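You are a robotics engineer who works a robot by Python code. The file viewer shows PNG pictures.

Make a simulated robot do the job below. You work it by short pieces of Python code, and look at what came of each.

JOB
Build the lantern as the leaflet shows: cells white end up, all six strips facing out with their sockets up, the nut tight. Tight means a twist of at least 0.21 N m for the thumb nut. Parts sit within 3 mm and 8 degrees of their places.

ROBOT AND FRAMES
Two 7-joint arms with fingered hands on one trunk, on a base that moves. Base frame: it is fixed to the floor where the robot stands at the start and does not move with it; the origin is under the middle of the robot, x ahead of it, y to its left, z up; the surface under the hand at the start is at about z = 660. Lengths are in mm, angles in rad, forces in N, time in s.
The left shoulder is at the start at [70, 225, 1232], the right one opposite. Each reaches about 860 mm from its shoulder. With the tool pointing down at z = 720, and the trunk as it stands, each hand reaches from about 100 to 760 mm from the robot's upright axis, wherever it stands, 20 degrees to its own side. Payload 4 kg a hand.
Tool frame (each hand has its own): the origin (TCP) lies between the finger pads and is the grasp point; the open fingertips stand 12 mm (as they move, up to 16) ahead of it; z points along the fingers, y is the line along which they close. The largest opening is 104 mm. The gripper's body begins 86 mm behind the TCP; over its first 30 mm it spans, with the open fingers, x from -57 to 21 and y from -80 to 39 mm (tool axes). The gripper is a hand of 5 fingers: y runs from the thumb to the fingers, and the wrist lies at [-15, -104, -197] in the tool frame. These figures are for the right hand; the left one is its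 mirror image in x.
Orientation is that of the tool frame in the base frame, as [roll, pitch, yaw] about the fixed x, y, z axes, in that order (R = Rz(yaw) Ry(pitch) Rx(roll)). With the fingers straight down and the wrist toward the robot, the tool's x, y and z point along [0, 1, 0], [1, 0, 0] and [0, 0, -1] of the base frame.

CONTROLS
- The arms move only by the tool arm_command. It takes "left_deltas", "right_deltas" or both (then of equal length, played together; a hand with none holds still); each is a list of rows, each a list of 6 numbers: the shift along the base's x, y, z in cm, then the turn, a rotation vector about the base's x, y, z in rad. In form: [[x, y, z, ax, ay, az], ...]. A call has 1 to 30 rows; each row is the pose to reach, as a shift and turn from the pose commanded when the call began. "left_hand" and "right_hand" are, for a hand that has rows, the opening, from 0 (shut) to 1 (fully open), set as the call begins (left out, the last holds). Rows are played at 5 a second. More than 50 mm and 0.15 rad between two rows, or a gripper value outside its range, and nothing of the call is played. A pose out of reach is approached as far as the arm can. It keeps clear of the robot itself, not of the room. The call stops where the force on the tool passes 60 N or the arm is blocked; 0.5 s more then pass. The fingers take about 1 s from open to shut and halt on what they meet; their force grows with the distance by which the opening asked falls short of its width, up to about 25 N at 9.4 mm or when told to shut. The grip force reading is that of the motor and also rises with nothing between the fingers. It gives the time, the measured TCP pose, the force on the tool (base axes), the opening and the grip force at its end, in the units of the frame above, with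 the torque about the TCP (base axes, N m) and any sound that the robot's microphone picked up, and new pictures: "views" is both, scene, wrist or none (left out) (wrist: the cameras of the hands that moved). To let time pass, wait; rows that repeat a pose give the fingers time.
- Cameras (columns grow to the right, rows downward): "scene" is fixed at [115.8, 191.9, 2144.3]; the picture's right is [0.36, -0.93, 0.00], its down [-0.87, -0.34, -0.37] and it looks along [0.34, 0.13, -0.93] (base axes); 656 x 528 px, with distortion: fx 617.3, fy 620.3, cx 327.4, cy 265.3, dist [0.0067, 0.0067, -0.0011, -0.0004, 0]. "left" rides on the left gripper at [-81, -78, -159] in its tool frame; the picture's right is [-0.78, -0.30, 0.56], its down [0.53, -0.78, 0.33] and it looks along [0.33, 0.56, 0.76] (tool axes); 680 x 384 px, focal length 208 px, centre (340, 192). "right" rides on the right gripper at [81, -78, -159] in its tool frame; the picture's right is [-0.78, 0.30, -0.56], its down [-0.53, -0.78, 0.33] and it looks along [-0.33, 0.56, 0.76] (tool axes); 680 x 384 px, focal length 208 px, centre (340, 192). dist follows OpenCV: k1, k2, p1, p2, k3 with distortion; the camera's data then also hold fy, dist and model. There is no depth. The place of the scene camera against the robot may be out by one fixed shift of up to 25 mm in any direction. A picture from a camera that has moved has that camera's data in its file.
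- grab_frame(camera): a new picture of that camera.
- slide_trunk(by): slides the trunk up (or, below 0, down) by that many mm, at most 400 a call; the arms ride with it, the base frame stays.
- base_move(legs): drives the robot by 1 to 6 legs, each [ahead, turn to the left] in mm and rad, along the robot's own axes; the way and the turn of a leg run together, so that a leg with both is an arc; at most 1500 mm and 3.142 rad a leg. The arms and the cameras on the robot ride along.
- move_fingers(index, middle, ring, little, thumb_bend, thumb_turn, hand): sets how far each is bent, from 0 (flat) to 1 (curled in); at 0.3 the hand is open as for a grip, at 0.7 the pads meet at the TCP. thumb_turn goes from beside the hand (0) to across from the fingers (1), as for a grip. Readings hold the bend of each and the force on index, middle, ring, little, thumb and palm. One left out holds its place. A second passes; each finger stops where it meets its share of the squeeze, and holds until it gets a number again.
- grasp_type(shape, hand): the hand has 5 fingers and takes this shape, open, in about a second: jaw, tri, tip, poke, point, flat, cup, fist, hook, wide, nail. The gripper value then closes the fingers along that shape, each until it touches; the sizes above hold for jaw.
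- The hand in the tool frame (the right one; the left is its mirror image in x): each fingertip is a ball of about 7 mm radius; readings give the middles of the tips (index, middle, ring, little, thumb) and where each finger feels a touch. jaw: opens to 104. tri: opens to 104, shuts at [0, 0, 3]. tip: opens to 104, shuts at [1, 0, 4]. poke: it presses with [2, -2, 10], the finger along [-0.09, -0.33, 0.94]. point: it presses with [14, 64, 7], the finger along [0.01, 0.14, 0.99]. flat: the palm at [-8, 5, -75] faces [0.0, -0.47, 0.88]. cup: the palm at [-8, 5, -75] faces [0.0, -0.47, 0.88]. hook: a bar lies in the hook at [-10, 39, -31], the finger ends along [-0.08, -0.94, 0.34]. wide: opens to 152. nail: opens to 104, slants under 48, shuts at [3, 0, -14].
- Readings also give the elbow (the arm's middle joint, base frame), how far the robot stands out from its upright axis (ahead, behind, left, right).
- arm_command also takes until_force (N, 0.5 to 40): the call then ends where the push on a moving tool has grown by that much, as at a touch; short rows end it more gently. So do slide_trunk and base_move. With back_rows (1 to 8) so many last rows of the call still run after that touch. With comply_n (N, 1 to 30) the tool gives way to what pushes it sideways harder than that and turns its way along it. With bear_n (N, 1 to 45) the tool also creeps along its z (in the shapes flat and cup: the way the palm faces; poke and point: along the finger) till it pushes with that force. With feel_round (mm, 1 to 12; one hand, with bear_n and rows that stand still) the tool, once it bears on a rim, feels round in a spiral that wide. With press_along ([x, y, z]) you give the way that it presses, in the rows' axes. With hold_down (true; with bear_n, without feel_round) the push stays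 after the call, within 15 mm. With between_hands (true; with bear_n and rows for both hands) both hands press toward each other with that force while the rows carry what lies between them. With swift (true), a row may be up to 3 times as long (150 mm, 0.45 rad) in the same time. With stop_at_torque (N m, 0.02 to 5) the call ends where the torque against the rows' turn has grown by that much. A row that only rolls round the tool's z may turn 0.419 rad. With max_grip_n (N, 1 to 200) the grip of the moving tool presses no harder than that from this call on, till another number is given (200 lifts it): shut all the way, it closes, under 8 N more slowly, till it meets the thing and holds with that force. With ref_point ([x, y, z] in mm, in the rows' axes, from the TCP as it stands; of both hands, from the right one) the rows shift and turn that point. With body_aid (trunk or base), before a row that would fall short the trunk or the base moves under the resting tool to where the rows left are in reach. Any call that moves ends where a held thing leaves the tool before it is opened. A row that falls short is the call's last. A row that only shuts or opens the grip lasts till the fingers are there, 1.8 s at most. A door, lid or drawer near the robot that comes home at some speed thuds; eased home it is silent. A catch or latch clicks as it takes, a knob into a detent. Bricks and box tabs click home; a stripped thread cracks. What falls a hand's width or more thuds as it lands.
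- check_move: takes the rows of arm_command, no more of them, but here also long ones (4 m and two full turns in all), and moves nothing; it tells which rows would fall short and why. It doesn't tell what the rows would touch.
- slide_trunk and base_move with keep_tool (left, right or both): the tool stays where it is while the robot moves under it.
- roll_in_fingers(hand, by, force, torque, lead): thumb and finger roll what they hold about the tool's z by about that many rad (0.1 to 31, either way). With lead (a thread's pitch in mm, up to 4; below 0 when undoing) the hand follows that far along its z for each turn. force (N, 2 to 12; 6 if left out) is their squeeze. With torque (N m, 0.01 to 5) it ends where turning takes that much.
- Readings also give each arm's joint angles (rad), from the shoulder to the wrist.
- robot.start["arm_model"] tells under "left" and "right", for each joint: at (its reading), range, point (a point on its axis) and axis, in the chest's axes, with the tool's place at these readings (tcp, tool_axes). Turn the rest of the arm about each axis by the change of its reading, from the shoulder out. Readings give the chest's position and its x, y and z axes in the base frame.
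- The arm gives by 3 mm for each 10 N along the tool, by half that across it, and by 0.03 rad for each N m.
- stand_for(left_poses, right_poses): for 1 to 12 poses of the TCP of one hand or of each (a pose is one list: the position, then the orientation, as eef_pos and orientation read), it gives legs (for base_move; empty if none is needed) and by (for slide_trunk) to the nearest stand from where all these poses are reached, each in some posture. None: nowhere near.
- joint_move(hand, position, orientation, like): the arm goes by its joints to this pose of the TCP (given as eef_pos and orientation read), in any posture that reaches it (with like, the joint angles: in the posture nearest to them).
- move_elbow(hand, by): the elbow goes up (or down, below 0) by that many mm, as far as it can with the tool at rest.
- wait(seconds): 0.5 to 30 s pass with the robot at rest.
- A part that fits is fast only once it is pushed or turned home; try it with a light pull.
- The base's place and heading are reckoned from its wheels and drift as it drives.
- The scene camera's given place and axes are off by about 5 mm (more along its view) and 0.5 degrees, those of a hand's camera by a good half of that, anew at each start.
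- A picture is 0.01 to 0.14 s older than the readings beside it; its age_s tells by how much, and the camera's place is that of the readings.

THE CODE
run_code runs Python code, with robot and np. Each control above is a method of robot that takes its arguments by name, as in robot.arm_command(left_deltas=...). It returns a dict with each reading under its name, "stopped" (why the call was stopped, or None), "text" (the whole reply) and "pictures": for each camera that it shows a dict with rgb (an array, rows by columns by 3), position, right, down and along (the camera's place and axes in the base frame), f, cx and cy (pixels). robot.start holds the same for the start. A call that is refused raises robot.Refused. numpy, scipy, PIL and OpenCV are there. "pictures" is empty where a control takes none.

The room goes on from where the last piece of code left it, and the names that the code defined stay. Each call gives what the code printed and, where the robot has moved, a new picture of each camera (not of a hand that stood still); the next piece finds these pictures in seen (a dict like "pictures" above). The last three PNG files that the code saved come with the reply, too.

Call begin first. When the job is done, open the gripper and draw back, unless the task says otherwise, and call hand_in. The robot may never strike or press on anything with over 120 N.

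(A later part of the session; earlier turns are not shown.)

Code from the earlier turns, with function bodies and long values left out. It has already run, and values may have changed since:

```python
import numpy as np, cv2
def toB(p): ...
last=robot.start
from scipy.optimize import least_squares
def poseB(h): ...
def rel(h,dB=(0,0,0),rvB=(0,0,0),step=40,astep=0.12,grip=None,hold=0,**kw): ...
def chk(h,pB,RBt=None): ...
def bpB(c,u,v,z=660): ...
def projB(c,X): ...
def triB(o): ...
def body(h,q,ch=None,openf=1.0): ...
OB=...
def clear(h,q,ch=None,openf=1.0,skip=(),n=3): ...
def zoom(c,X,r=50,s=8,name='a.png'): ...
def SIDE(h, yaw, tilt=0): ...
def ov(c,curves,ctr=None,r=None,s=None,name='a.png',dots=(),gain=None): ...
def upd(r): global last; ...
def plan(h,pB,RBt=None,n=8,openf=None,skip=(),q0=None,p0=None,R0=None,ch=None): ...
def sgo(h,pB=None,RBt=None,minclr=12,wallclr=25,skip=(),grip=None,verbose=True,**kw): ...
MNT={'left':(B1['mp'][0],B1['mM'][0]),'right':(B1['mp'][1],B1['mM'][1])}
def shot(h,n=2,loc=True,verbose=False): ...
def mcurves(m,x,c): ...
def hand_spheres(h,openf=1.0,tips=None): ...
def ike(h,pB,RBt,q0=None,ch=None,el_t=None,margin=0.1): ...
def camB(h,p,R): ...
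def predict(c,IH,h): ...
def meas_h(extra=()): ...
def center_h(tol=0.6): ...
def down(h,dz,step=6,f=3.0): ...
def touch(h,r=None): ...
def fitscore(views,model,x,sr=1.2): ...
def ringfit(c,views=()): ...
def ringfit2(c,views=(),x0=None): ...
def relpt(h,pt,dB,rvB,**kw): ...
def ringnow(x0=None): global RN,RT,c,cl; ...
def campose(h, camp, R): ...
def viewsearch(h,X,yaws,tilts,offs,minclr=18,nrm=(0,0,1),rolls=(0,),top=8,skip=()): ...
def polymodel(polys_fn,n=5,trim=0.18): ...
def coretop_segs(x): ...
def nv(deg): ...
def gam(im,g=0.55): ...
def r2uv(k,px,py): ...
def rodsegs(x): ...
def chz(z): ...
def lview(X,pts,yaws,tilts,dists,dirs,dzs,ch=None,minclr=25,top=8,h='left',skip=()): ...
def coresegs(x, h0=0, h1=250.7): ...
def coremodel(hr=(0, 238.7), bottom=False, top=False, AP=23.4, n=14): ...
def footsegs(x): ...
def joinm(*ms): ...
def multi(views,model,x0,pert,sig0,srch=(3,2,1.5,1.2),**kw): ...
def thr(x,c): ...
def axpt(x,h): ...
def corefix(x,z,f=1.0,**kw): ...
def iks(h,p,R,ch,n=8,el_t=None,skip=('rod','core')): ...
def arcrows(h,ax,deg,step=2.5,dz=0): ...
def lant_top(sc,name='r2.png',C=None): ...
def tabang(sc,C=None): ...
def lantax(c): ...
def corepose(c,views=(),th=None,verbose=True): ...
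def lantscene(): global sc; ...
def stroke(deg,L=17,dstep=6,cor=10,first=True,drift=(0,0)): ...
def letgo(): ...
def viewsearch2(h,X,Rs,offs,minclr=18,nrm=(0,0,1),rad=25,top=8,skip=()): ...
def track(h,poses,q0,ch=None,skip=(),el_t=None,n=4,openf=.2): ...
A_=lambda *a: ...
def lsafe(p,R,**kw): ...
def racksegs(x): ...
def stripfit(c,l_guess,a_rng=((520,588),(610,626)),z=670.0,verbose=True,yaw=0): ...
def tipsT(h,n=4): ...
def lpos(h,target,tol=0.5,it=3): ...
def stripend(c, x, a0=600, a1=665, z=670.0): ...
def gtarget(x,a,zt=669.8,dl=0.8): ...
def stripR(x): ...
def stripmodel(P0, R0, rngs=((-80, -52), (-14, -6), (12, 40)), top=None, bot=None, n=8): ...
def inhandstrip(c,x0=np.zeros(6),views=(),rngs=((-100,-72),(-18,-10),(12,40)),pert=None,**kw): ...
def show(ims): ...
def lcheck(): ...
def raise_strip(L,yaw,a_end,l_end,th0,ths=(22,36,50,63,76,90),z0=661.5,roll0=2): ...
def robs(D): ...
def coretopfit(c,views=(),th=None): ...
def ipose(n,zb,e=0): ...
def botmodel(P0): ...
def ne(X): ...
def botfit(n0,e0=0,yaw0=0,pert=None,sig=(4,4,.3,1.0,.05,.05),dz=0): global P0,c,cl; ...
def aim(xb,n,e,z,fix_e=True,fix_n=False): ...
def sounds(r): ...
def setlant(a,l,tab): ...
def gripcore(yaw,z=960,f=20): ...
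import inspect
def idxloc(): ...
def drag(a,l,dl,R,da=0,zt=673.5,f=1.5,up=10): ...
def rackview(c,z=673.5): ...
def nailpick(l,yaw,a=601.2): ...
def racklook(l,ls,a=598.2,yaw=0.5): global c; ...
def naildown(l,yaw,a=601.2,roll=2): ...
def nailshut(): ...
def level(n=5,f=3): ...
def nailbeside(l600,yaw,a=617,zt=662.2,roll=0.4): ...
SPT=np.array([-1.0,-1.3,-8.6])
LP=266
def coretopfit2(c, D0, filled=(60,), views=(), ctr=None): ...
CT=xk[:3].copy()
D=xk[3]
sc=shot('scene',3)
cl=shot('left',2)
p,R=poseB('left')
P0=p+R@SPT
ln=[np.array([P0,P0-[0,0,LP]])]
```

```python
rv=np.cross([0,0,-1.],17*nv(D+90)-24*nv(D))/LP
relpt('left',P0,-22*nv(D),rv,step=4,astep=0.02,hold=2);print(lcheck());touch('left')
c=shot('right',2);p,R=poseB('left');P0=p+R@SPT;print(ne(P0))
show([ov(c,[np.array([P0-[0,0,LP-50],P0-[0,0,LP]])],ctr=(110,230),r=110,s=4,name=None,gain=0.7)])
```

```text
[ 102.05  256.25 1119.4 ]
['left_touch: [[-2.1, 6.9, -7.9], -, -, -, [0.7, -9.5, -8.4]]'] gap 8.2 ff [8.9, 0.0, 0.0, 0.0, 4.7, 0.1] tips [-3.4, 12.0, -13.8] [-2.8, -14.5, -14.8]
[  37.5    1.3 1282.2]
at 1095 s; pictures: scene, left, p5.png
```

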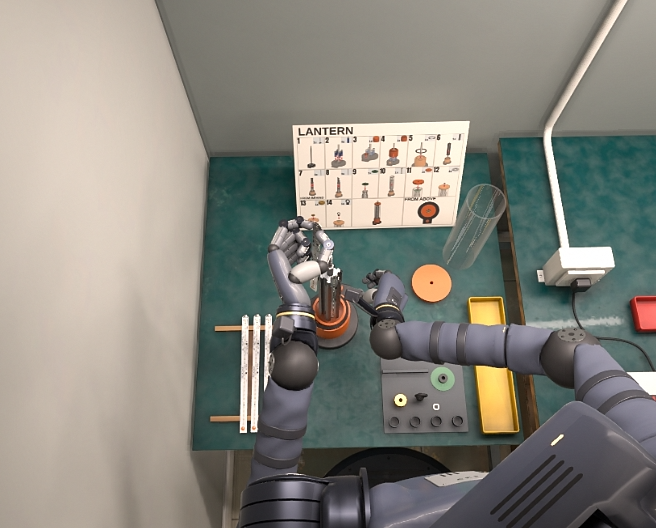

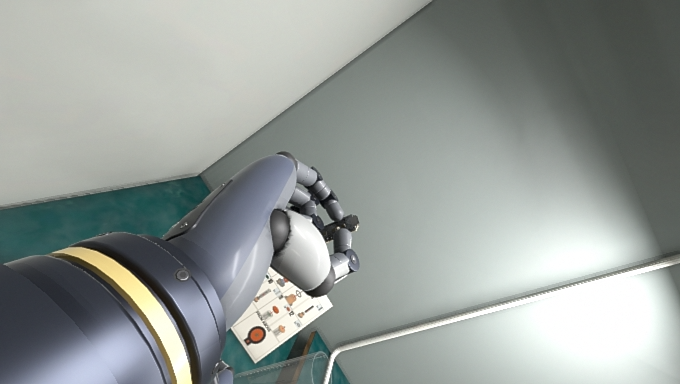

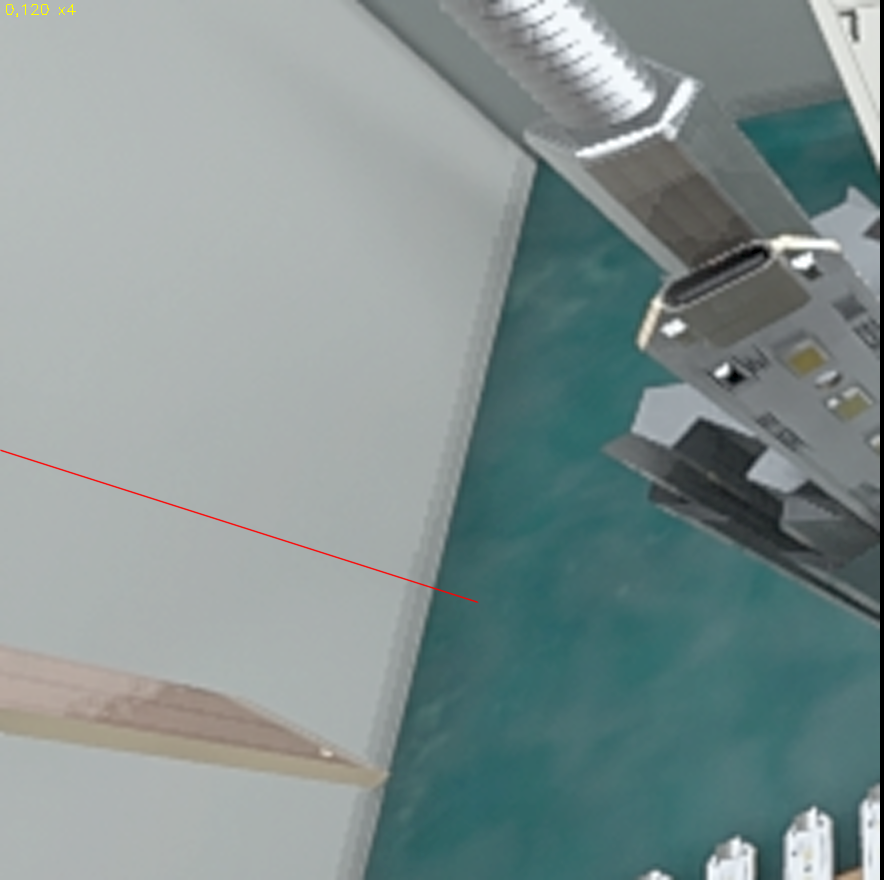

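```python
for uv in((96.3,314.3),(58.8,293.8)):
    X=bpB(c,uv[0],uv[1],P0[2]-LP);print(ne(np.ravel(X)))
print(ne(toB(c['position'])))
```

```text
[  49.9    6.4 1016.2]
[  49.5  -10.2 1016.2]
[  31.4   77.7 1095.2]
at 1095 s; pictures: none, as the robot has not moved
```

```python
xb=np.array([50.5,-1.9,1016.2,0])
aim(xb,27,0,1014,fix_n=True);print(lcheck());touch('left')
def botshow(xb,m,r=60,s=7):
    show([ov(c,mcurves(m,xb,c),ctr=np.r_[CT[:2],min(xb[2],1008)]+20*nv(D),r=r,s=s,name=None,gain=0.7)])
xb,m=botfit(27,0,pert=[(dn,de) for dn in(-4,-2,0,2,4) for de in(-3,0,3)]);print(xb);botshow(xb,m)
```

```text
[ 112.35  242.92 1113.3 ]
['left_touch: [[-2.9, 5.4, -7.8], -, -, -, [-0.7, -8.9, -8.2]]'] gap 7.8 ff [8.1, 0.1, 0.0, 0.1, 3.6, 0.1] tips [-4.5, 10.3, -12.7] [-2.8, -14.5, -14.8]
best [  25.35    3.35 1013.22   -0.85   16.2     1.1 ] score 30 of 48
pinch [  25.5   -0.4 1279.2] tool yaw 0.3
[  25.35    3.35 1013.22   -0.85   16.2     1.1 ]
at 1096 s; pictures: scene, left, p6.png
```

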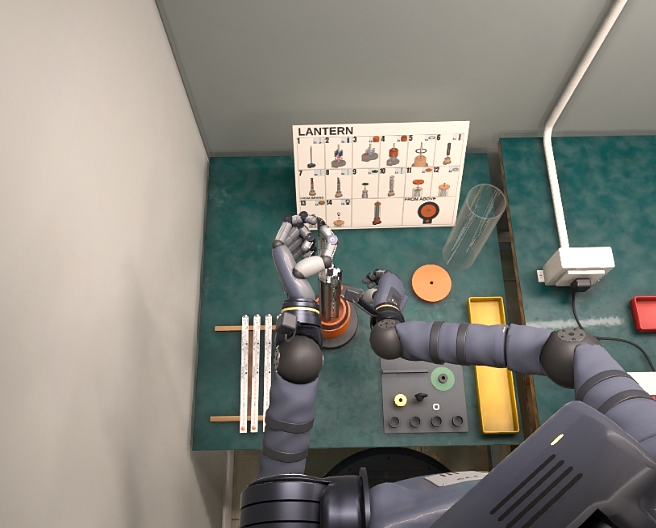

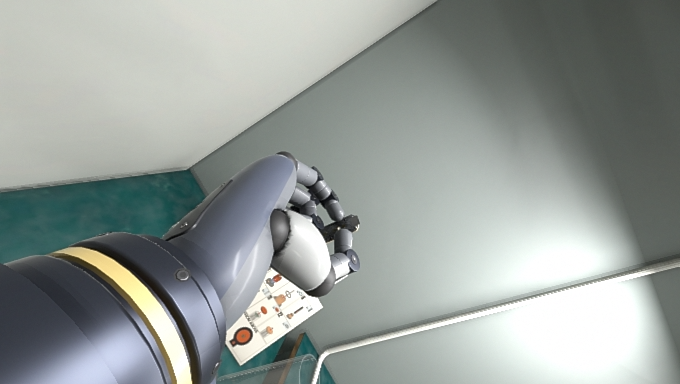

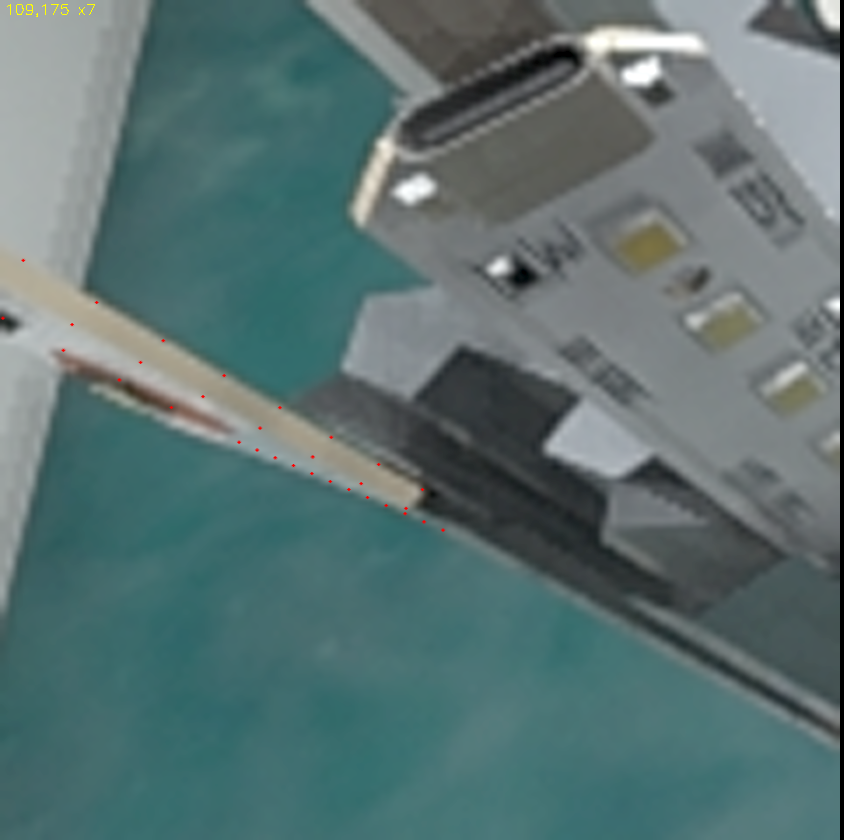

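```python
c1=c
R_=SIDE('right',50,45);p_=campose('right',np.r_[CT[:2],1050]+88*nv(192),R_)
print(p_.round(),plan('right',p_,R_,openf=0.12));chk('right',p_,R_)
```

```text
[624. 106. 877.] (array([ 0.69, -0.21, -1.8 ,  0.71, -0.29, -0.95,  2.95]), np.float64(0.00015198324470788792), array([ 350.11, -172.05, 1189.23]), [(-20, 'core', 34, 1.0), (1, 'rod', 34, 1.0), (84, 'lant', 20, 1.0), (161, 'btn', 20, 1.0), (167, 'base', 20, 1.0)])
every row is in reach
at 1096 s; pictures: scene
```

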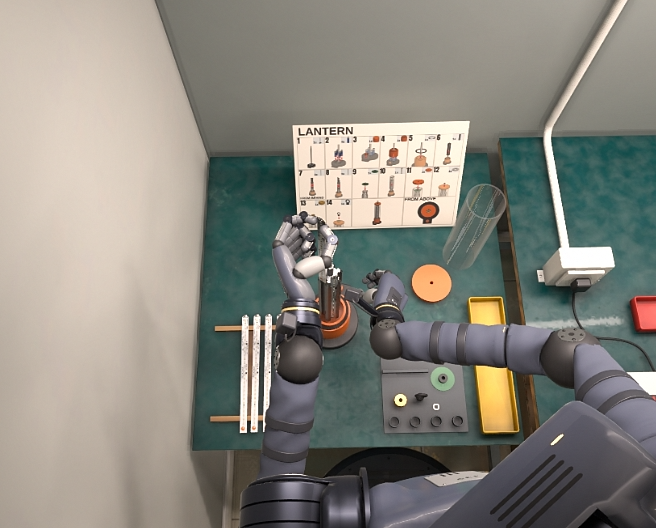

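```python
def camuv(h,p,R,X):
    t,M=MNT[h];v=(R@M).T@(np.array(X)-(p+R@t)) if abs(np.linalg.det(M)-1)<1e-3 else None
    return v
print(MNT['right'])
```

```text
(array([  82.82,  -79.01, -162.46]), array([[-0.78, -0.53, -0.33],
       [ 0.29, -0.78,  0.56],
       [-0.56,  0.33,  0.76]]))
at 1096 s; pictures: none, as the robot has not moved
```

```python
X=np.r_[CT[:2],1008]+20*nv(D);q0=np.array(last['right_joint angles']);res=[]
for yaw in (10,20,30,40,50,60):
  for tilt in (30,45,57,70):
    R=SIDE('right',yaw,tilt)
    for dirn in (180,190,200,208):
      for rad in (80,95,115):
        for z in (1030,1050,1070,1095):
            cp=np.r_[CT[:2],z]+rad*nv(dirn);pt=campose('right',cp,R);cam=camB('right',pt,R);uv=projB(cam,X)
            if not(45<uv[0]<300 and 45<uv[1]<340):continue
            S=hand_spheres('right',.12);W=S[:,:3]@R.T+pt
            if min((f(W)-S[:,3]).min() for k,f in OB.items())<18:continue
            sv=np.linalg.svd(np.stack([projB(cam,X+nv(D))-uv,projB(cam,X+nv(D+90))-uv]))[1]
            res.append((dirn,z,rad,yaw,tilt,pt.round(),uv.round(),sv.round(2)))
print(len(res))
k=0
for r_ in sorted(res,key=lambda t:(t[0],t[2],t[1])):
    q,e,el=ike('right',r_[5],SIDE('right',r_[3],r_[4]),q0=q0);cl_=clear('right',q,openf=.12)
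    if e<1 and cl_[0][0]>=18:
        print(r_,cl_[0],q.round(2));k+=1
        if k>25:break
```

```text
250
(180, 1050, 80, 30, 57, array([590.,  73., 869.]), array([130., 157.]), array([4.75, 2.36])) (20, 'core', 34) [ 0.59 -0.3  -1.55  0.68 -0.21 -1.29  2.78]
(180, 1050, 80, 40, 70, array([568.,  58., 869.]), array([110.,  82.]), array([5.64, 2.7 ])) (36, 'core', 51) [ 0.35 -0.27 -1.    0.9  -0.59 -1.28  2.17]
(180, 1050, 80, 50, 70, array([580.,  65., 869.]), array([166.,  74.]), array([4.66, 2.36])) (37, 'core', 34) [ 0.35 -0.23 -0.98  0.93 -0.57 -1.15  2.01]
(180, 1050, 80, 60, 70, array([591.,  74., 869.]), array([215.,  72.]), array([3.99, 2.12])) (25, 'core', 6) [ 0.36 -0.21 -0.96  0.95 -0.53 -1.02  1.84]
(180, 1070, 80, 20, 70, array([540.,  51., 889.]), array([ 57., 183.]), array([5.75, 3.05])) (44, 'core', 51) [ 0.47 -0.3  -1.25  0.87 -0.3  -1.61  2.55]
(180, 1070, 80, 30, 57, array([590.,  73., 889.]), array([176., 199.]), array([3.51, 2.15])) (20, 'core', 34) [ 0.42 -0.3  -1.13  0.81 -0.61 -1.29  2.56]
(180, 1070, 80, 30, 70, array([554.,  53., 889.]), array([107., 157.]), array([4.72, 2.66])) (44, 'core', 51) [ 0.35 -0.29 -1.02  0.95 -0.57 -1.46  2.28]
(180, 1070, 80, 40, 70, array([568.,  58., 889.]), array([152., 141.]), array([3.98, 2.36])) (45, 'core', 51) [ 0.35 -0.24 -1.03  1.   -0.55 -1.35  2.14]
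(180, 1070, 80, 50, 70, array([580.,  65., 889.]), array([192., 130.]), array([3.44, 2.13])) (37, 'core', 34) [ 0.34 -0.22 -0.97  1.03 -0.56 -1.21  1.96]
(180, 1070, 80, 60, 70, array([591.,  74., 889.]), array([228., 125.]), array([3.05, 1.97])) (25, 'core', 6) [ 0.36 -0.18 -0.97  1.04 -0.49 -1.09  1.8 ]
(180, 1095, 80, 20, 57, array([579.,  65., 914.]), array([187., 251.]), array([2.99, 2.01])) (31, 'core', 34) [ 0.49 -0.3  -1.27  0.86 -0.42 -1.52  2.7 ]
(180, 1095, 80, 20, 70, array([540.,  51., 914.]), array([118., 220.]), array([3.84, 2.39])) (54, 'rod', 51) [ 0.4  -0.3  -1.11  0.99 -0.46 -1.66  2.43]
(180, 1095, 80, 30, 57, array([590.,  73., 914.]), array([210., 229.]), array([2.65, 1.86])) (20, 'core', 34) [ 0.35 -0.3  -1.01  0.94 -0.71 -1.33  2.43]
(180, 1095, 80, 30, 70, array([554.,  53., 914.]), array([150., 198.]), array([3.32, 2.17])) (55, 'rod', 51) [ 0.33 -0.28 -1.    1.06 -0.59 -1.53  2.22]
(180, 1095, 80, 40, 70, array([568.,  58., 914.]), array([181., 183.]), array([2.92, 1.99])) (47, 'core', 34) [ 0.33 -0.24 -0.98  1.11 -0.58 -1.4   2.06]
(180, 1095, 80, 50, 70, array([580.,  65., 914.]), array([211., 172.]), array([2.6 , 1.84])) (37, 'core', 34) [ 0.33 -0.2  -0.96  1.14 -0.55 -1.28  1.9 ]
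(180, 1095, 80, 60, 70, array([591.,  74., 914.]), array([238., 166.]), array([2.36, 1.73])) (25, 'core', 6) [ 0.34 -0.18 -0.93  1.15 -0.49 -1.15  1.73]
(180, 1050, 95, 30, 57, array([575.,  73., 869.]), array([116., 129.]), array([4.31, 1.91])) (29, 'core', 34) [ 0.43 -0.3  -1.24  0.75 -0.54 -1.29  2.66]
(180, 1050, 95, 40, 70, array([553.,  58., 869.]), array([100.,  45.]), array([5.22, 2.21])) (51, 'core', 51) [ 0.32 -0.25 -1.04  0.96 -0.58 -1.31  2.19]
(180, 1070, 95, 20, 57, array([564.,  65., 889.]), array([120., 199.]), array([3.85, 2.04])) (41, 'core', 34) [ 0.58 -0.3  -1.55  0.79 -0.16 -1.51  2.88]
(180, 1070, 95, 30, 57, array([575.,  73., 889.]), array([161., 173.]), array([3.25, 1.82])) (29, 'core', 34) [ 0.34 -0.3  -1.06  0.87 -0.71 -1.3   2.52]
(180, 1070, 95, 30, 70, array([539.,  53., 889.]), array([ 88., 124.]), array([4.56, 2.32])) (57, 'core', 51) [ 0.31 -0.27 -1.04  1.   -0.58 -1.49  2.29]
(180, 1070, 95, 40, 70, array([553.,  58., 889.]), array([142., 109.]), array([3.75, 2.03])) (58, 'core', 51) [ 0.32 -0.22 -1.05  1.05 -0.56 -1.38  2.14]
(180, 1070, 95, 50, 70, array([565.,  65., 889.]), array([188., 101.]), array([3.19, 1.81])) (44, 'core', 6) [ 0.31 -0.19 -1.01  1.08 -0.56 -1.24  1.97]
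(180, 1070, 95, 60, 70, array([576.,  74., 889.]), array([229.,  98.]), array([2.8 , 1.66])) (29, 'core', 6) [ 0.32 -0.17 -0.98  1.1  -0.51 -1.11  1.81]
(180, 1095, 95, 10, 70, array([511.,  51., 914.]), array([ 48., 225.]), array([4.64, 2.52])) (68, 'rod', 51) [ 0.54 -0.3  -1.39  0.95 -0.08 -1.82  2.77]
at 1096 s; pictures: none, as the robot has not moved
```

```python
def robs2(D,z=1062,rad=80,off=40):
    R=SIDE('right',40+(D+off-180),70);return campose('right',np.r_[CT[:2],z]+rad*nv(D+off),R),R
p_,R_=robs2(D);sgo('right',p_,R_,minclr=15,step=15,astep=0.06,until_force=4)
c2=c=shot('right',3);xk2,mk=coretopfit2(c,D,ctr=CT);print(c.get('nloc'))
show([ov(c,mcurves(mk,xk2,c),ctr=np.r_[CT[:2],1008]+14*nv(D),r=75,s=6,name=None,gain=0.7)])
```

```text
right [568.4  56.8 882.9] elb [ 349. -188. 1187.] [(41, 'core', 51), (54, 'rod', 51)]
best [ 614.05  132.85 1004.51  139.98] score 40 of 63
41
at 1099 s; pictures: scene, right, p0.png
```

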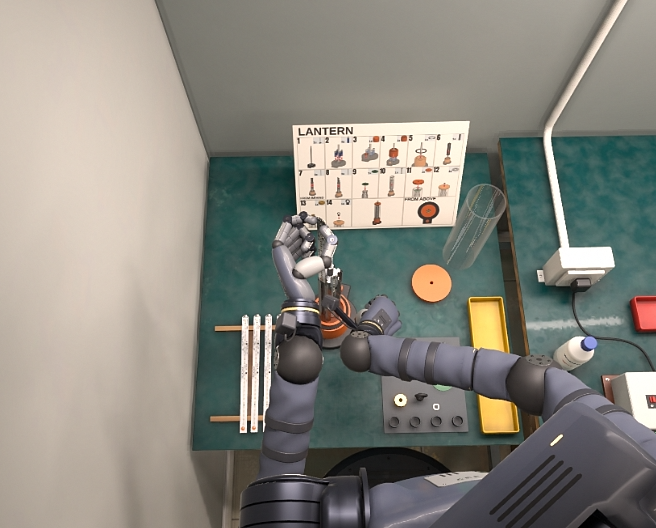

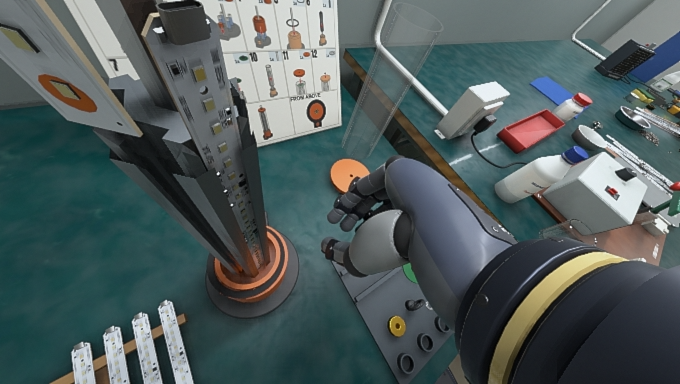

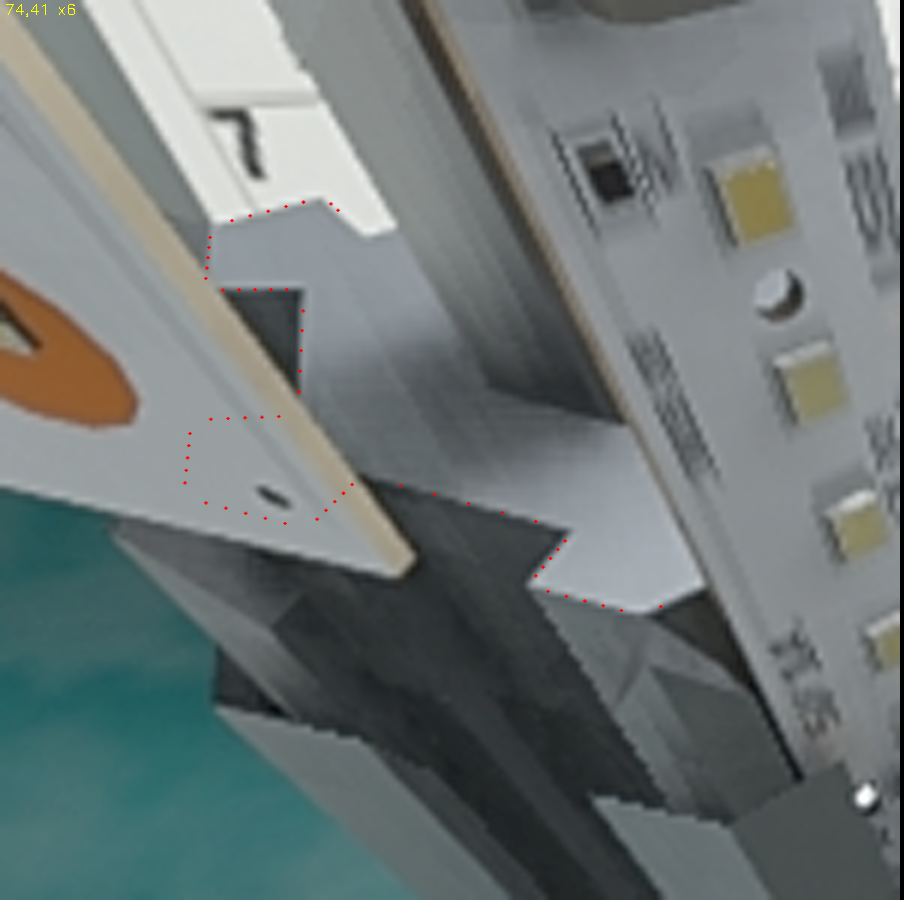

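```python
X,e=triB([(c1,167.9,247.9),(c2,140.3,137.7)]);print(ne(X),e)
CT=xk2[:3].copy();D=xk2[3]
p,R=poseB('left');P0=p+R@SPT;m=botmodel(P0);n_=ne(X)
xb=multi([c2],m,[n_[0],n_[1]-8.1,n_[2],0,16.2,1.3],[(0,0),(1,0),(-1,0),(0,1),(0,-1)],(4,4,3,3,.05,.05),srch=(4,2.5,1.5),usemask=False,minmag=3)
xb2=multi([c1,c2],m,xb,[(0,0)],(4,4,3,3,.05,.05),srch=(4,2.5,1.5),usemask=False,minmag=3)
print(ne(P0),P0[2]-xb[2])
show([ov(c2,mcurves(m,xb,c2),ctr=(85,95),r=85,s=5,name=None,gain=0.7)])
```

```text
[  25.     6.2 1011.6] [array([-1.1, -0.4]), array([1.9, 1. ])]
best [  23.42   -4.74 1009.33    2.04   16.19    1.96] score 30 of 48
best [  23.76   -4.13 1009.85    3.42   15.48    1.98] score 49 of 48
[  25.6   -0.3 1279.7] 270.40045968172114
at 1099 s; pictures: p1.png
```

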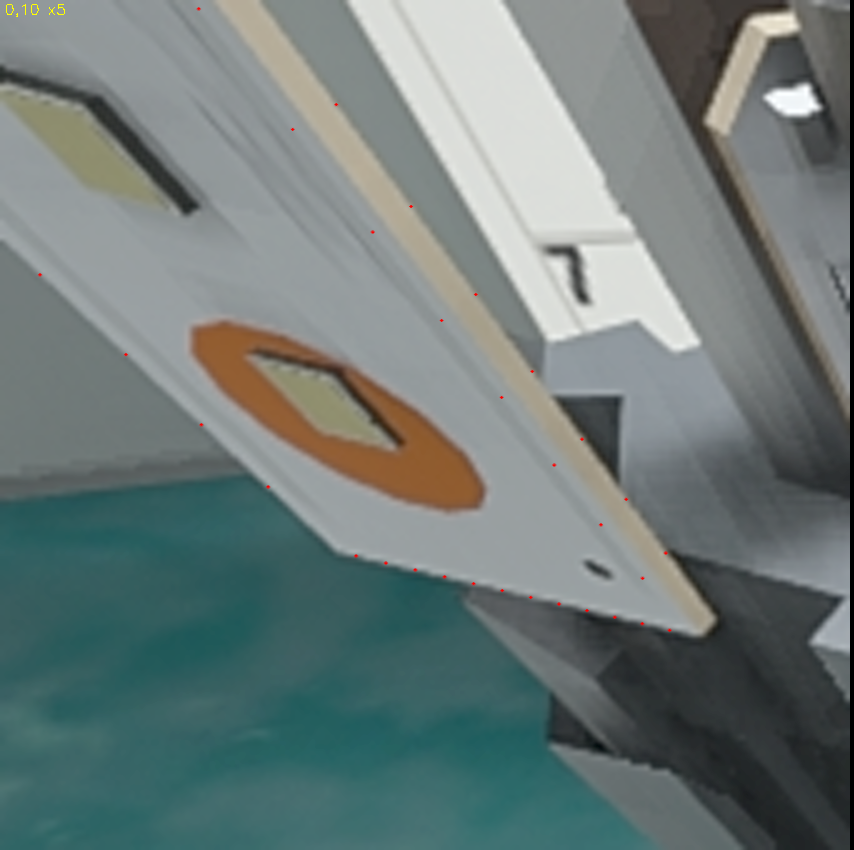

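```python
def corners(x,w=16.2):
    B=np.r_[CT[:2],x[2]]+x[0]*nv(D)+x[1]*nv(D+90);e=nv(D+90+x[3]);return np.array([B-w/2*e,B+w/2*e])
def cornfit(c,far,near,w=16.2,z=None):
    f=lambda x:np.r_[(projB(c,corners(x,w))-np.array([far,near])).ravel(),0 if z is None else (x[2]-z)*5]
    s=least_squares(f,[24,0,1010,0]);return s.x,s.fun
for w in(16,16.2,16.5):
    x,f=cornfit(c2,(68,120.6),(140.6,137.4),w);print(w,x,projB(c1,corners(x,w)[1]))
def botmodel(P0):
    def segs(x):
        B=np.r_[CT[:2],x[2]]+x[0]*nv(D)+x[1]*nv(D+90);u=(P0-B)/np.linalg.norm(P0-B);e=nv(D+90+x[3]);e=e-u*(e@u);n=np.cross(e,u);n*=np.sign(n@nv(D));w=x[4]/2;t=x[5]
        return [(B-w*e+1*u,B-w*e+25*u),(B+w*e-t*n+1*u,B+w*e-t*n+25*u),(B-w*e,B+w*e)]
    return polymodel(segs,n=14,trim=.05)
m=botmodel(P0)
xb=multi([c2],m,np.r_[x,16.2,1.2],[(0,0)],(4,4,3,3,.002,.002),srch=(3,2,1.5),usemask=False,minmag=3)
print(projB(c1,corners(xb)[1]))
```

```text
16 [  25.77   -0.55 1012.89    1.84] [164.74 248.22]
16.2 [  25.35   -1.21 1012.25    1.84] [165.48 247.33]
16.5 [  24.72   -2.21 1011.29    1.84] [166.55 246.02]
best [  25.41   -1.1  1012.37    1.89   16.2     1.2 ] score 34 of 42
[165.39 247.44]
at 1099 s; pictures: none, as the robot has not moved
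```

```python
LP=267.4
def botfit2(n0,e0,z0=None,yaw0=1.0,pert=None,show_=True):
    global c,P0
    c=shot('right',2);p,R=poseB('left');P0=p+R@SPT;m=botmodel(P0)
    pert=pert or [(dn,de) for dn in(-1.5,0,1.5) for de in(-2,0,2)]
    x=multi([c],m,[n0,e0,P0[2]-LP if z0 is None else z0,yaw0,16.2,1.2],pert,(4,4,1.0,2,.002,.002),srch=(5,3,1.5),usemask=False,minmag=3)
    print('pinch',ne(P0))
    if show_:show([ov(c,mcurves(m,x,c)+mcurves(mk,np.r_[CT,D],c),ctr=np.r_[CT[:2],1005]+18*nv(D),r=80,s=5,name=None,gain=0.7)])
    return x
xb[1]=-1.4
relpt('left',P0,(21.3-xb[0])*nv(D)+(0-xb[1])*nv(D+90)+[0,0,1008.5-xb[2]],np.radians([0,0,-1.5]),step=2,hold=2)
xb=botfit2(21.3,0,yaw0=0.4)
```

```text
best [  19.71   -0.94 1007.59    0.39   16.2     1.2 ] score 38 of 42
pinch [  22.9    1.7 1275.5]
at 1100 s; pictures: scene, left, p2.png
```

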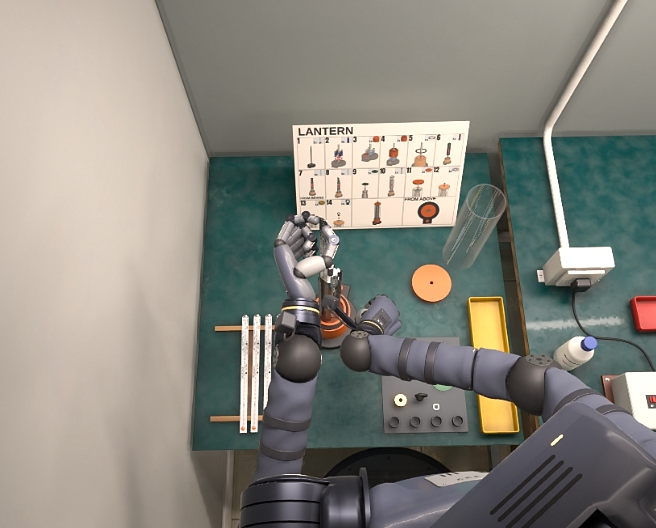

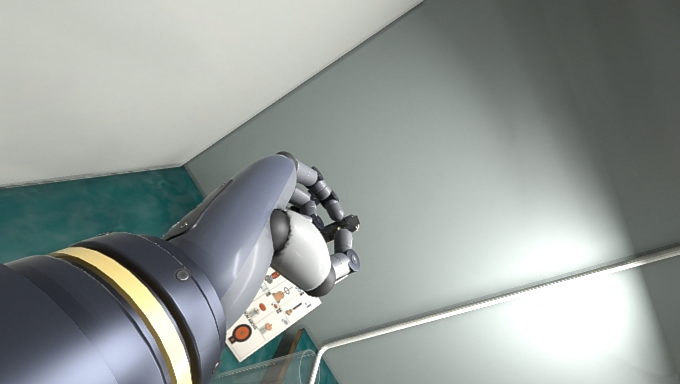

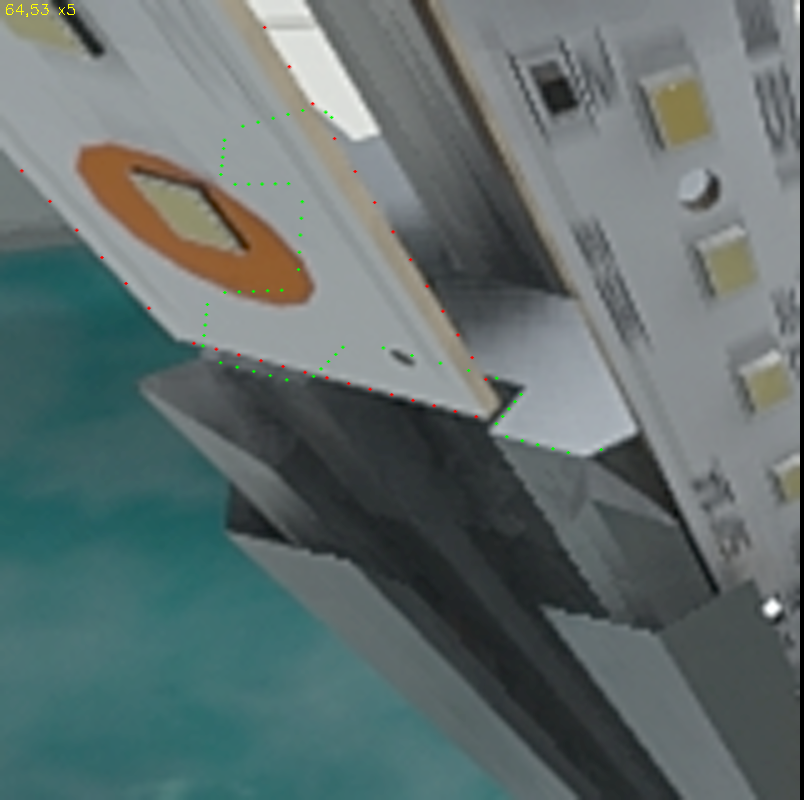

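```python
def trim(xb,n=21.0,e=0,dz=0,**kw):
    return rel('left',(n-xb[0])*nv(D)+(e-xb[1])*nv(D+90)+[0,0,dz],step=2,hold=2,**kw)
trim(xb);xb=botfit2(21,0,show_=False)
if abs(xb[0]-21)>0.8 or abs(xb[1])>0.8:
    trim(xb);xb=botfit2(21,0,show_=False)
if abs(xb[0]-21)<1.0 and abs(xb[1])<1.0:
    r=upd(robot.slide_trunk(by=-8.0,until_force=1.5,keep_tool='right'));print(r['stopped'],toB(r['left_ft_force']).round(1));touch('left')
    xb=botfit2(21,0)
```

```text
best [  16.85   -6.72 1002.29    1.35   16.2     1.2 ] score 40 of 42
pinch [  23.5    2.6 1276. ]
best [  24.67    6.23 1011.43   -3.22   16.2     1.2 ] score 29 of 42
pinch [  28.5   10.2 1275.1]
at 1102 s; pictures: scene, left
```

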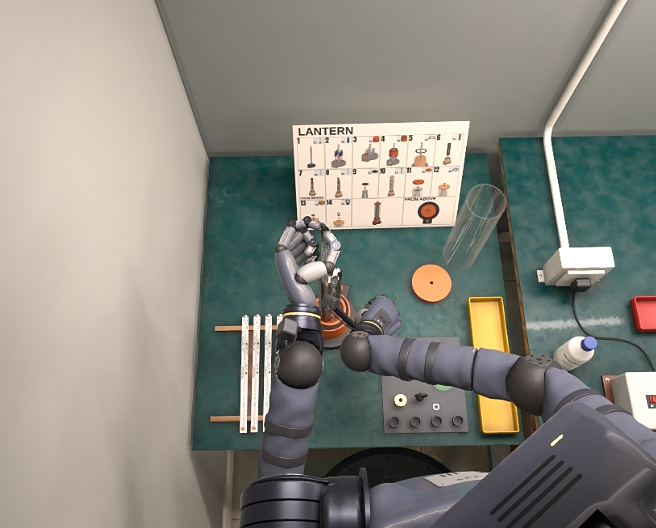

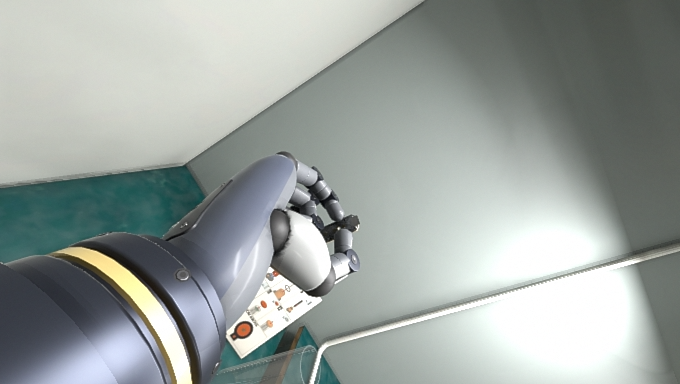

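```python
def botfit2(n0,e0,z0=None,yaw0=0.5,pert=None,show_=True,sz=0.05):
    global c,P0
    c=shot('right',2);p,R=poseB('left');P0=p+R@SPT;m=botmodel(P0)
    pert=pert or [(dn,de) for dn in(-1.5,0,1.5) for de in(-2,0,2)]
    x=multi([c],m,[n0,e0,P0[2]-LP if z0 is None else z0,yaw0,16.2,1.2],pert,(4,4,sz,1,.002,.002),srch=(4,2.5,1.5),usemask=False,minmag=3)
    print('pinch',ne(P0))
    if show_:show([ov(c,mcurves(m,x,c)+mcurves(mk,np.r_[CT,D],c),ctr=np.r_[CT[:2],1005]+18*nv(D),r=80,s=5,name=None,gain=0.7)])
    return x
xb=botfit2(25,6.5);touch('left')
```

```text
best [  25.59    6.73 1007.73    0.41   16.2     1.2 ] score 38 of 42
pinch [  28.5   10.2 1275.1]
['left_touch: [[-2.4, 6.3, -7.8], -, -, -, [0.6, -9.1, -6.6]]'] gap 7.8 ff [8.2, 0.1, 0.0, 0.0, 3.6, 0.0] tips [-4.5, 10.3, -12.7] [-2.8, -14.5, -14.8]
at 1102 s; pictures: p3.png
```

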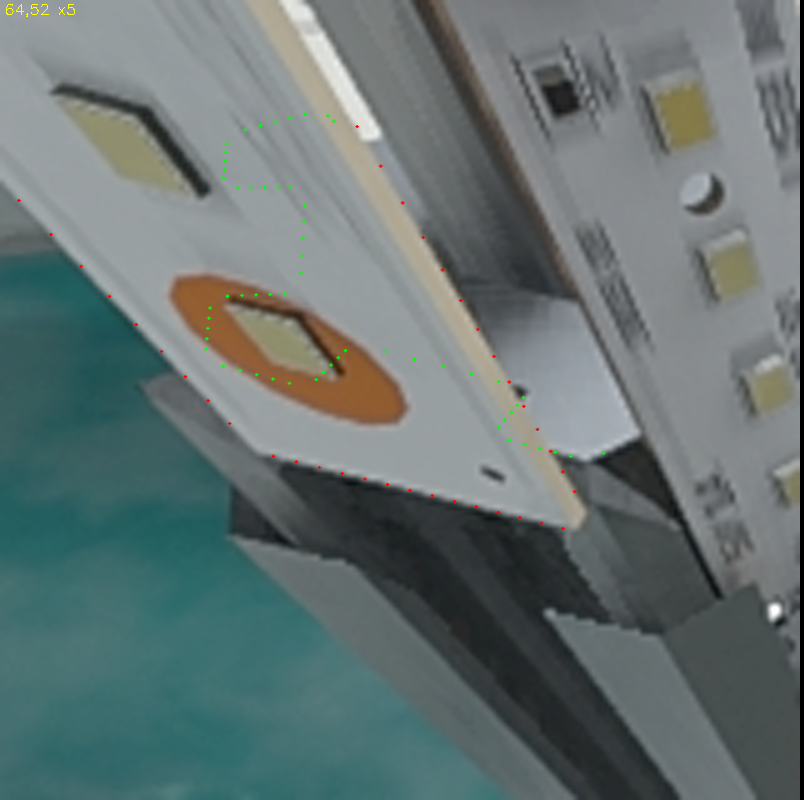

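```python
trim(xb);xb=botfit2(21,0)
```

```text
best [  21.41    1.59 1009.14   -0.48   16.2     1.2 ] score 36 of 42
pinch [  23.1    2.2 1276.5]
at 1104 s; pictures: scene, left, p4.png
```

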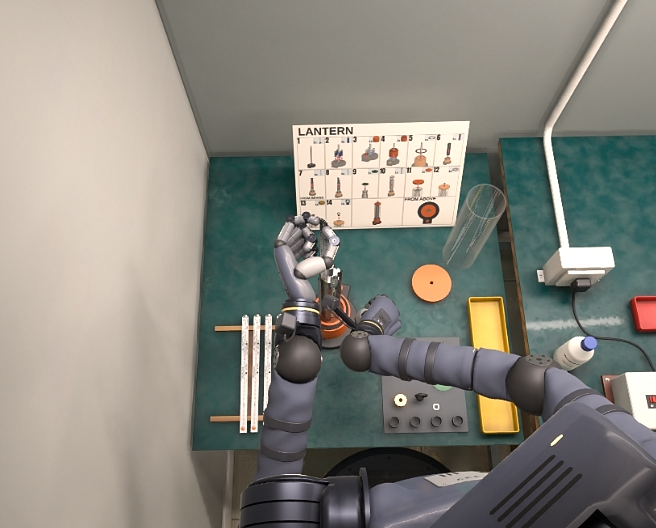

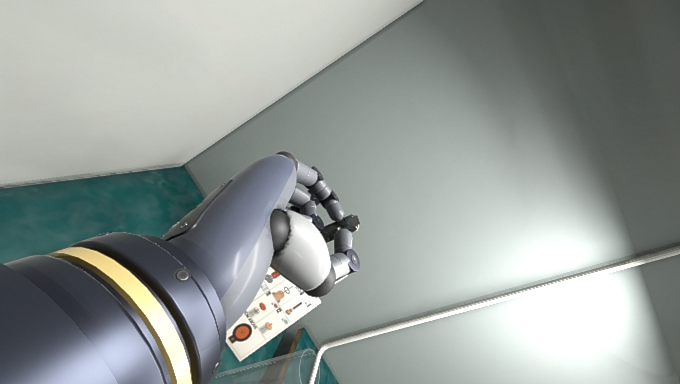

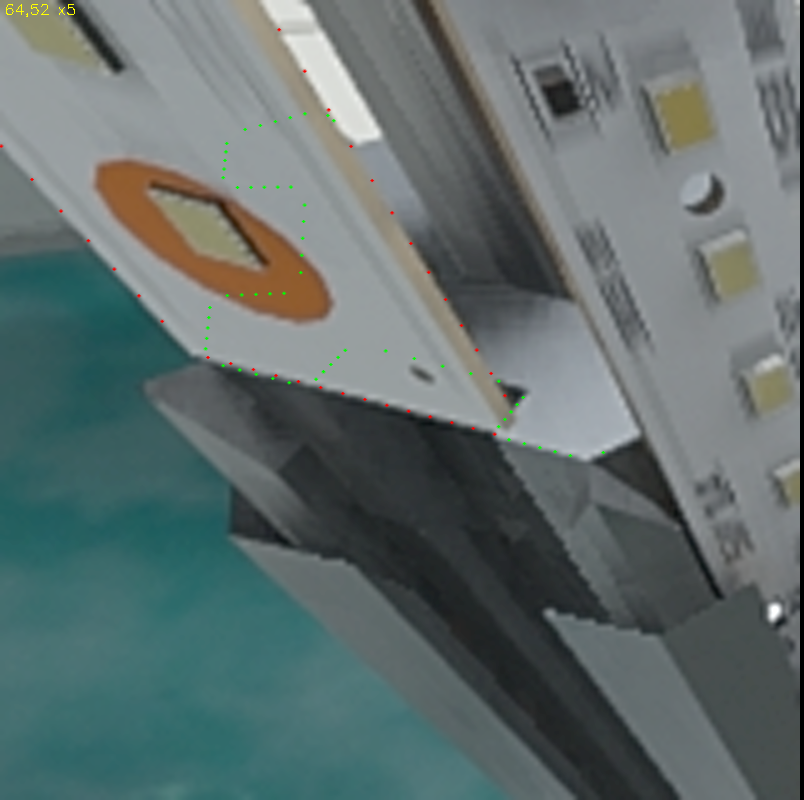

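```python
r=rel('left',-0.4*nv(D+90)+[0,0,-9],step=1.5,until_force=1.5,hold=1);print(r['stopped'],toB(r['left_ft_force']).round(1));touch('left')
xb=botfit2(21,0)
```

```text
None [-0.3  0.1 -0.4]
['left_touch: [[-3.5, 6.0, -8.0], -, -, -, [-0.3, -8.5, -6.7]]'] gap 7.8 ff [8.2, 0.0, 0.0, 0.0, 3.6, 0.0] tips [-4.5, 10.3, -12.7] [-2.8, -14.5, -14.8]
best [ 20.74   0.84 999.84  -0.02  16.2    1.2 ] score 34 of 42
pinch [  24.9    3.1 1267.2]
at 1106 s; pictures: scene, left, p5.png
```

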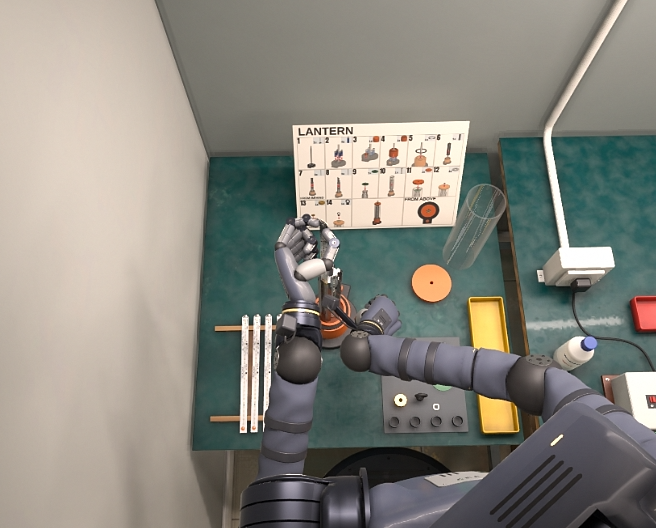

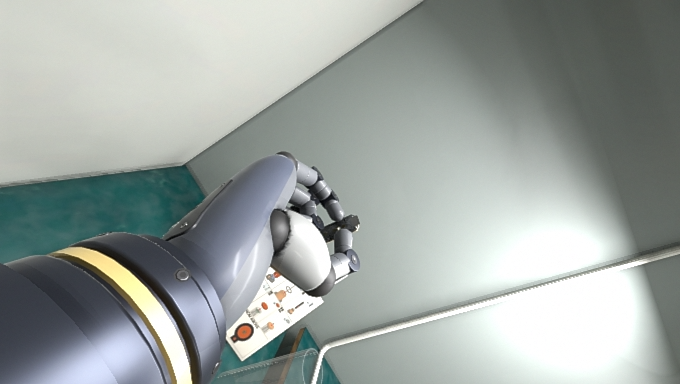

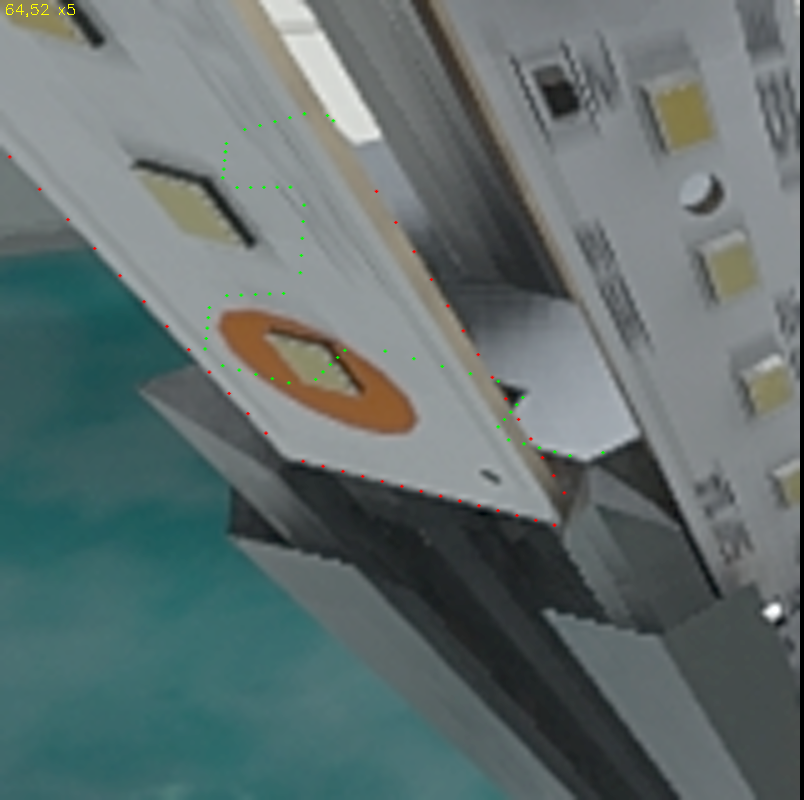

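```python
def plumb(xb,n=20.5,e=0):
    p,R=poseB('left');P0=p+R@SPT;pn=ne(P0);B=np.r_[CT[:2],P0[2]-LP]+xb[0]*nv(D)+xb[1]*nv(D+90)
    d=(n-pn[0])*nv(D)+(e-pn[1])*nv(D+90);rv=np.cross([0,0,1.],d)/LP
    return relpt('left',B,[0,0,0],rv,step=2,hold=1)
plumb(xb,21.2,0.4)
r=rel('left',[0,0,-30],step=2,until_force=1.5,hold=1);print(r['stopped'],toB(r['left_ft_force']).round(1));touch('left')
c=shot('right',2);p,R=poseB('left');P0=p+R@SPT;print(ne(P0))
show([gam(zoom(c,np.r_[CT[:2],990]+18*nv(D),r=80,s=5,name=None))])
```

```text
None [-0.3  1.2  0.3]
['left_touch: [[-1.9, 6.1, -8.2], -, -, -, [-1.5, -9.0, -6.5]]'] gap 7.8 ff [8.4, 0.0, 0.1, 0.0, 3.6, 0.1] tips [-4.5, 10.3, -12.7] [-2.8, -14.5, -14.8]
[  20.3   -1.7 1236.7]
at 1110 s; pictures: scene, left, p6.png
```

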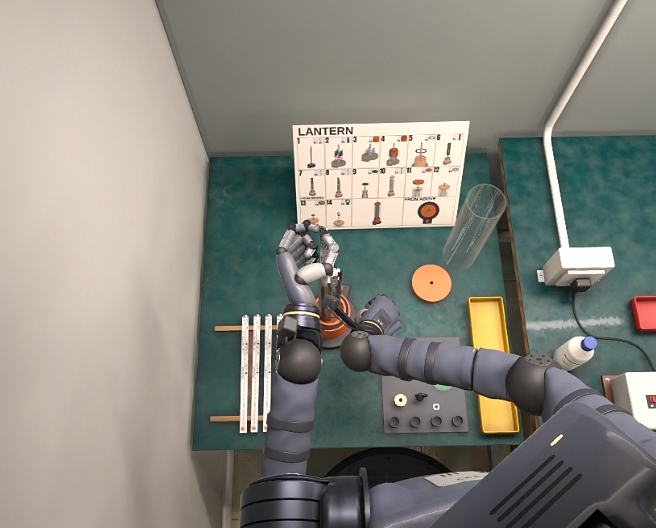

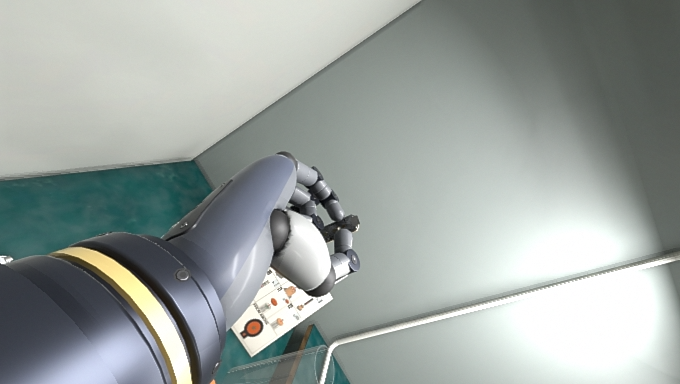

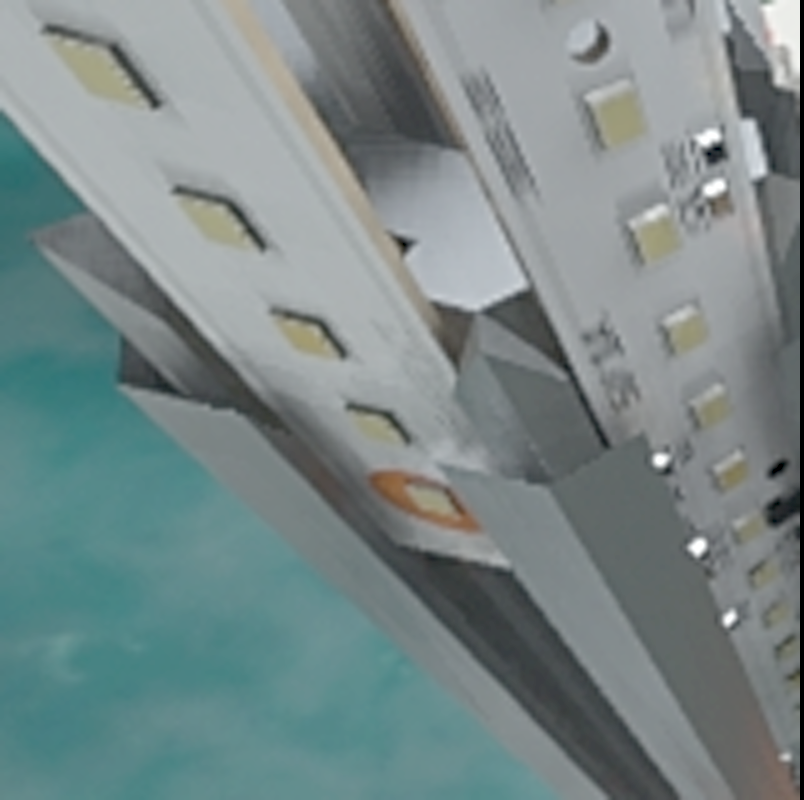

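```python
def armgap(qr,chr_,ql,chl,ofr=.12,ofl=.1):
    A=body('right',qr,chr_,ofr);B=body('left',ql,chl,ofl)
    d=np.linalg.norm(A[:,None,:3]-B[None,:,:3],axis=2)-A[:,None,3]-B[None,:,3];i=np.unravel_index(d.argmin(),d.shape);return round(d.min()),i
def robs3(dirn=250,rad=95,z=1065,yaw=85,tilt=62):
    R=SIDE('right',yaw,tilt);return campose('right',np.r_[CT[:2],z]+rad*nv(dirn),R),R
for args in((250,95,1065,85,62),(240,100,1070,75,62),(260,95,1065,95,62)):
    p_,R_=robs3(*args);q,e,el,w=plan('right',p_,R_,openf=.12);print(args,p_.round(),e.round(1),w[:2],projB(camB('right',p_,R_),np.r_[CT[:2],1020]+20*nv(D)).round(),
        [armgap(q,None,last['left_joint angles'],chz(last['chest position'][2]-dz)) for dz in(0,110,170,220)])
```

```text
(250, 95, 1065, 85, 62) [661.  40. 883.] 0.0 [(37, 'core', 51, 0.38), (49, 'rod', 51, 0.38)] [-95. 130.] [(146, (np.int64(51), np.int64(26))), (77, (np.int64(51), np.int64(34))), (59, (np.int64(51), np.int64(34))), (73, (np.int64(51), np.int64(34)))]
(240, 100, 1070, 75, 62) [641.  29. 888.] 0.0 [(40, 'core', 51, 0.12), (52, 'rod', 51, 0.12)] [-72. 145.] [(140, (np.int64(51), np.int64(26))), (77, (np.int64(51), np.int64(34))), (62, (np.int64(51), np.int64(34))), (78, (np.int64(51), np.int64(34)))]
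(260, 95, 1065, 95, 62) [676.  49. 883.] 0.0 [(35, 'core', 51, 0.5), (46, 'rod', 51, 0.38)] [-91. 121.] [(151, (np.int64(51), np.int64(25))), (79, (np.int64(51), np.int64(34))), (62, (np.int64(51), np.int64(34))), (75, (np.int64(51), np.int64(34)))]
at 1110 s; pictures: none, as the robot has not moved
```

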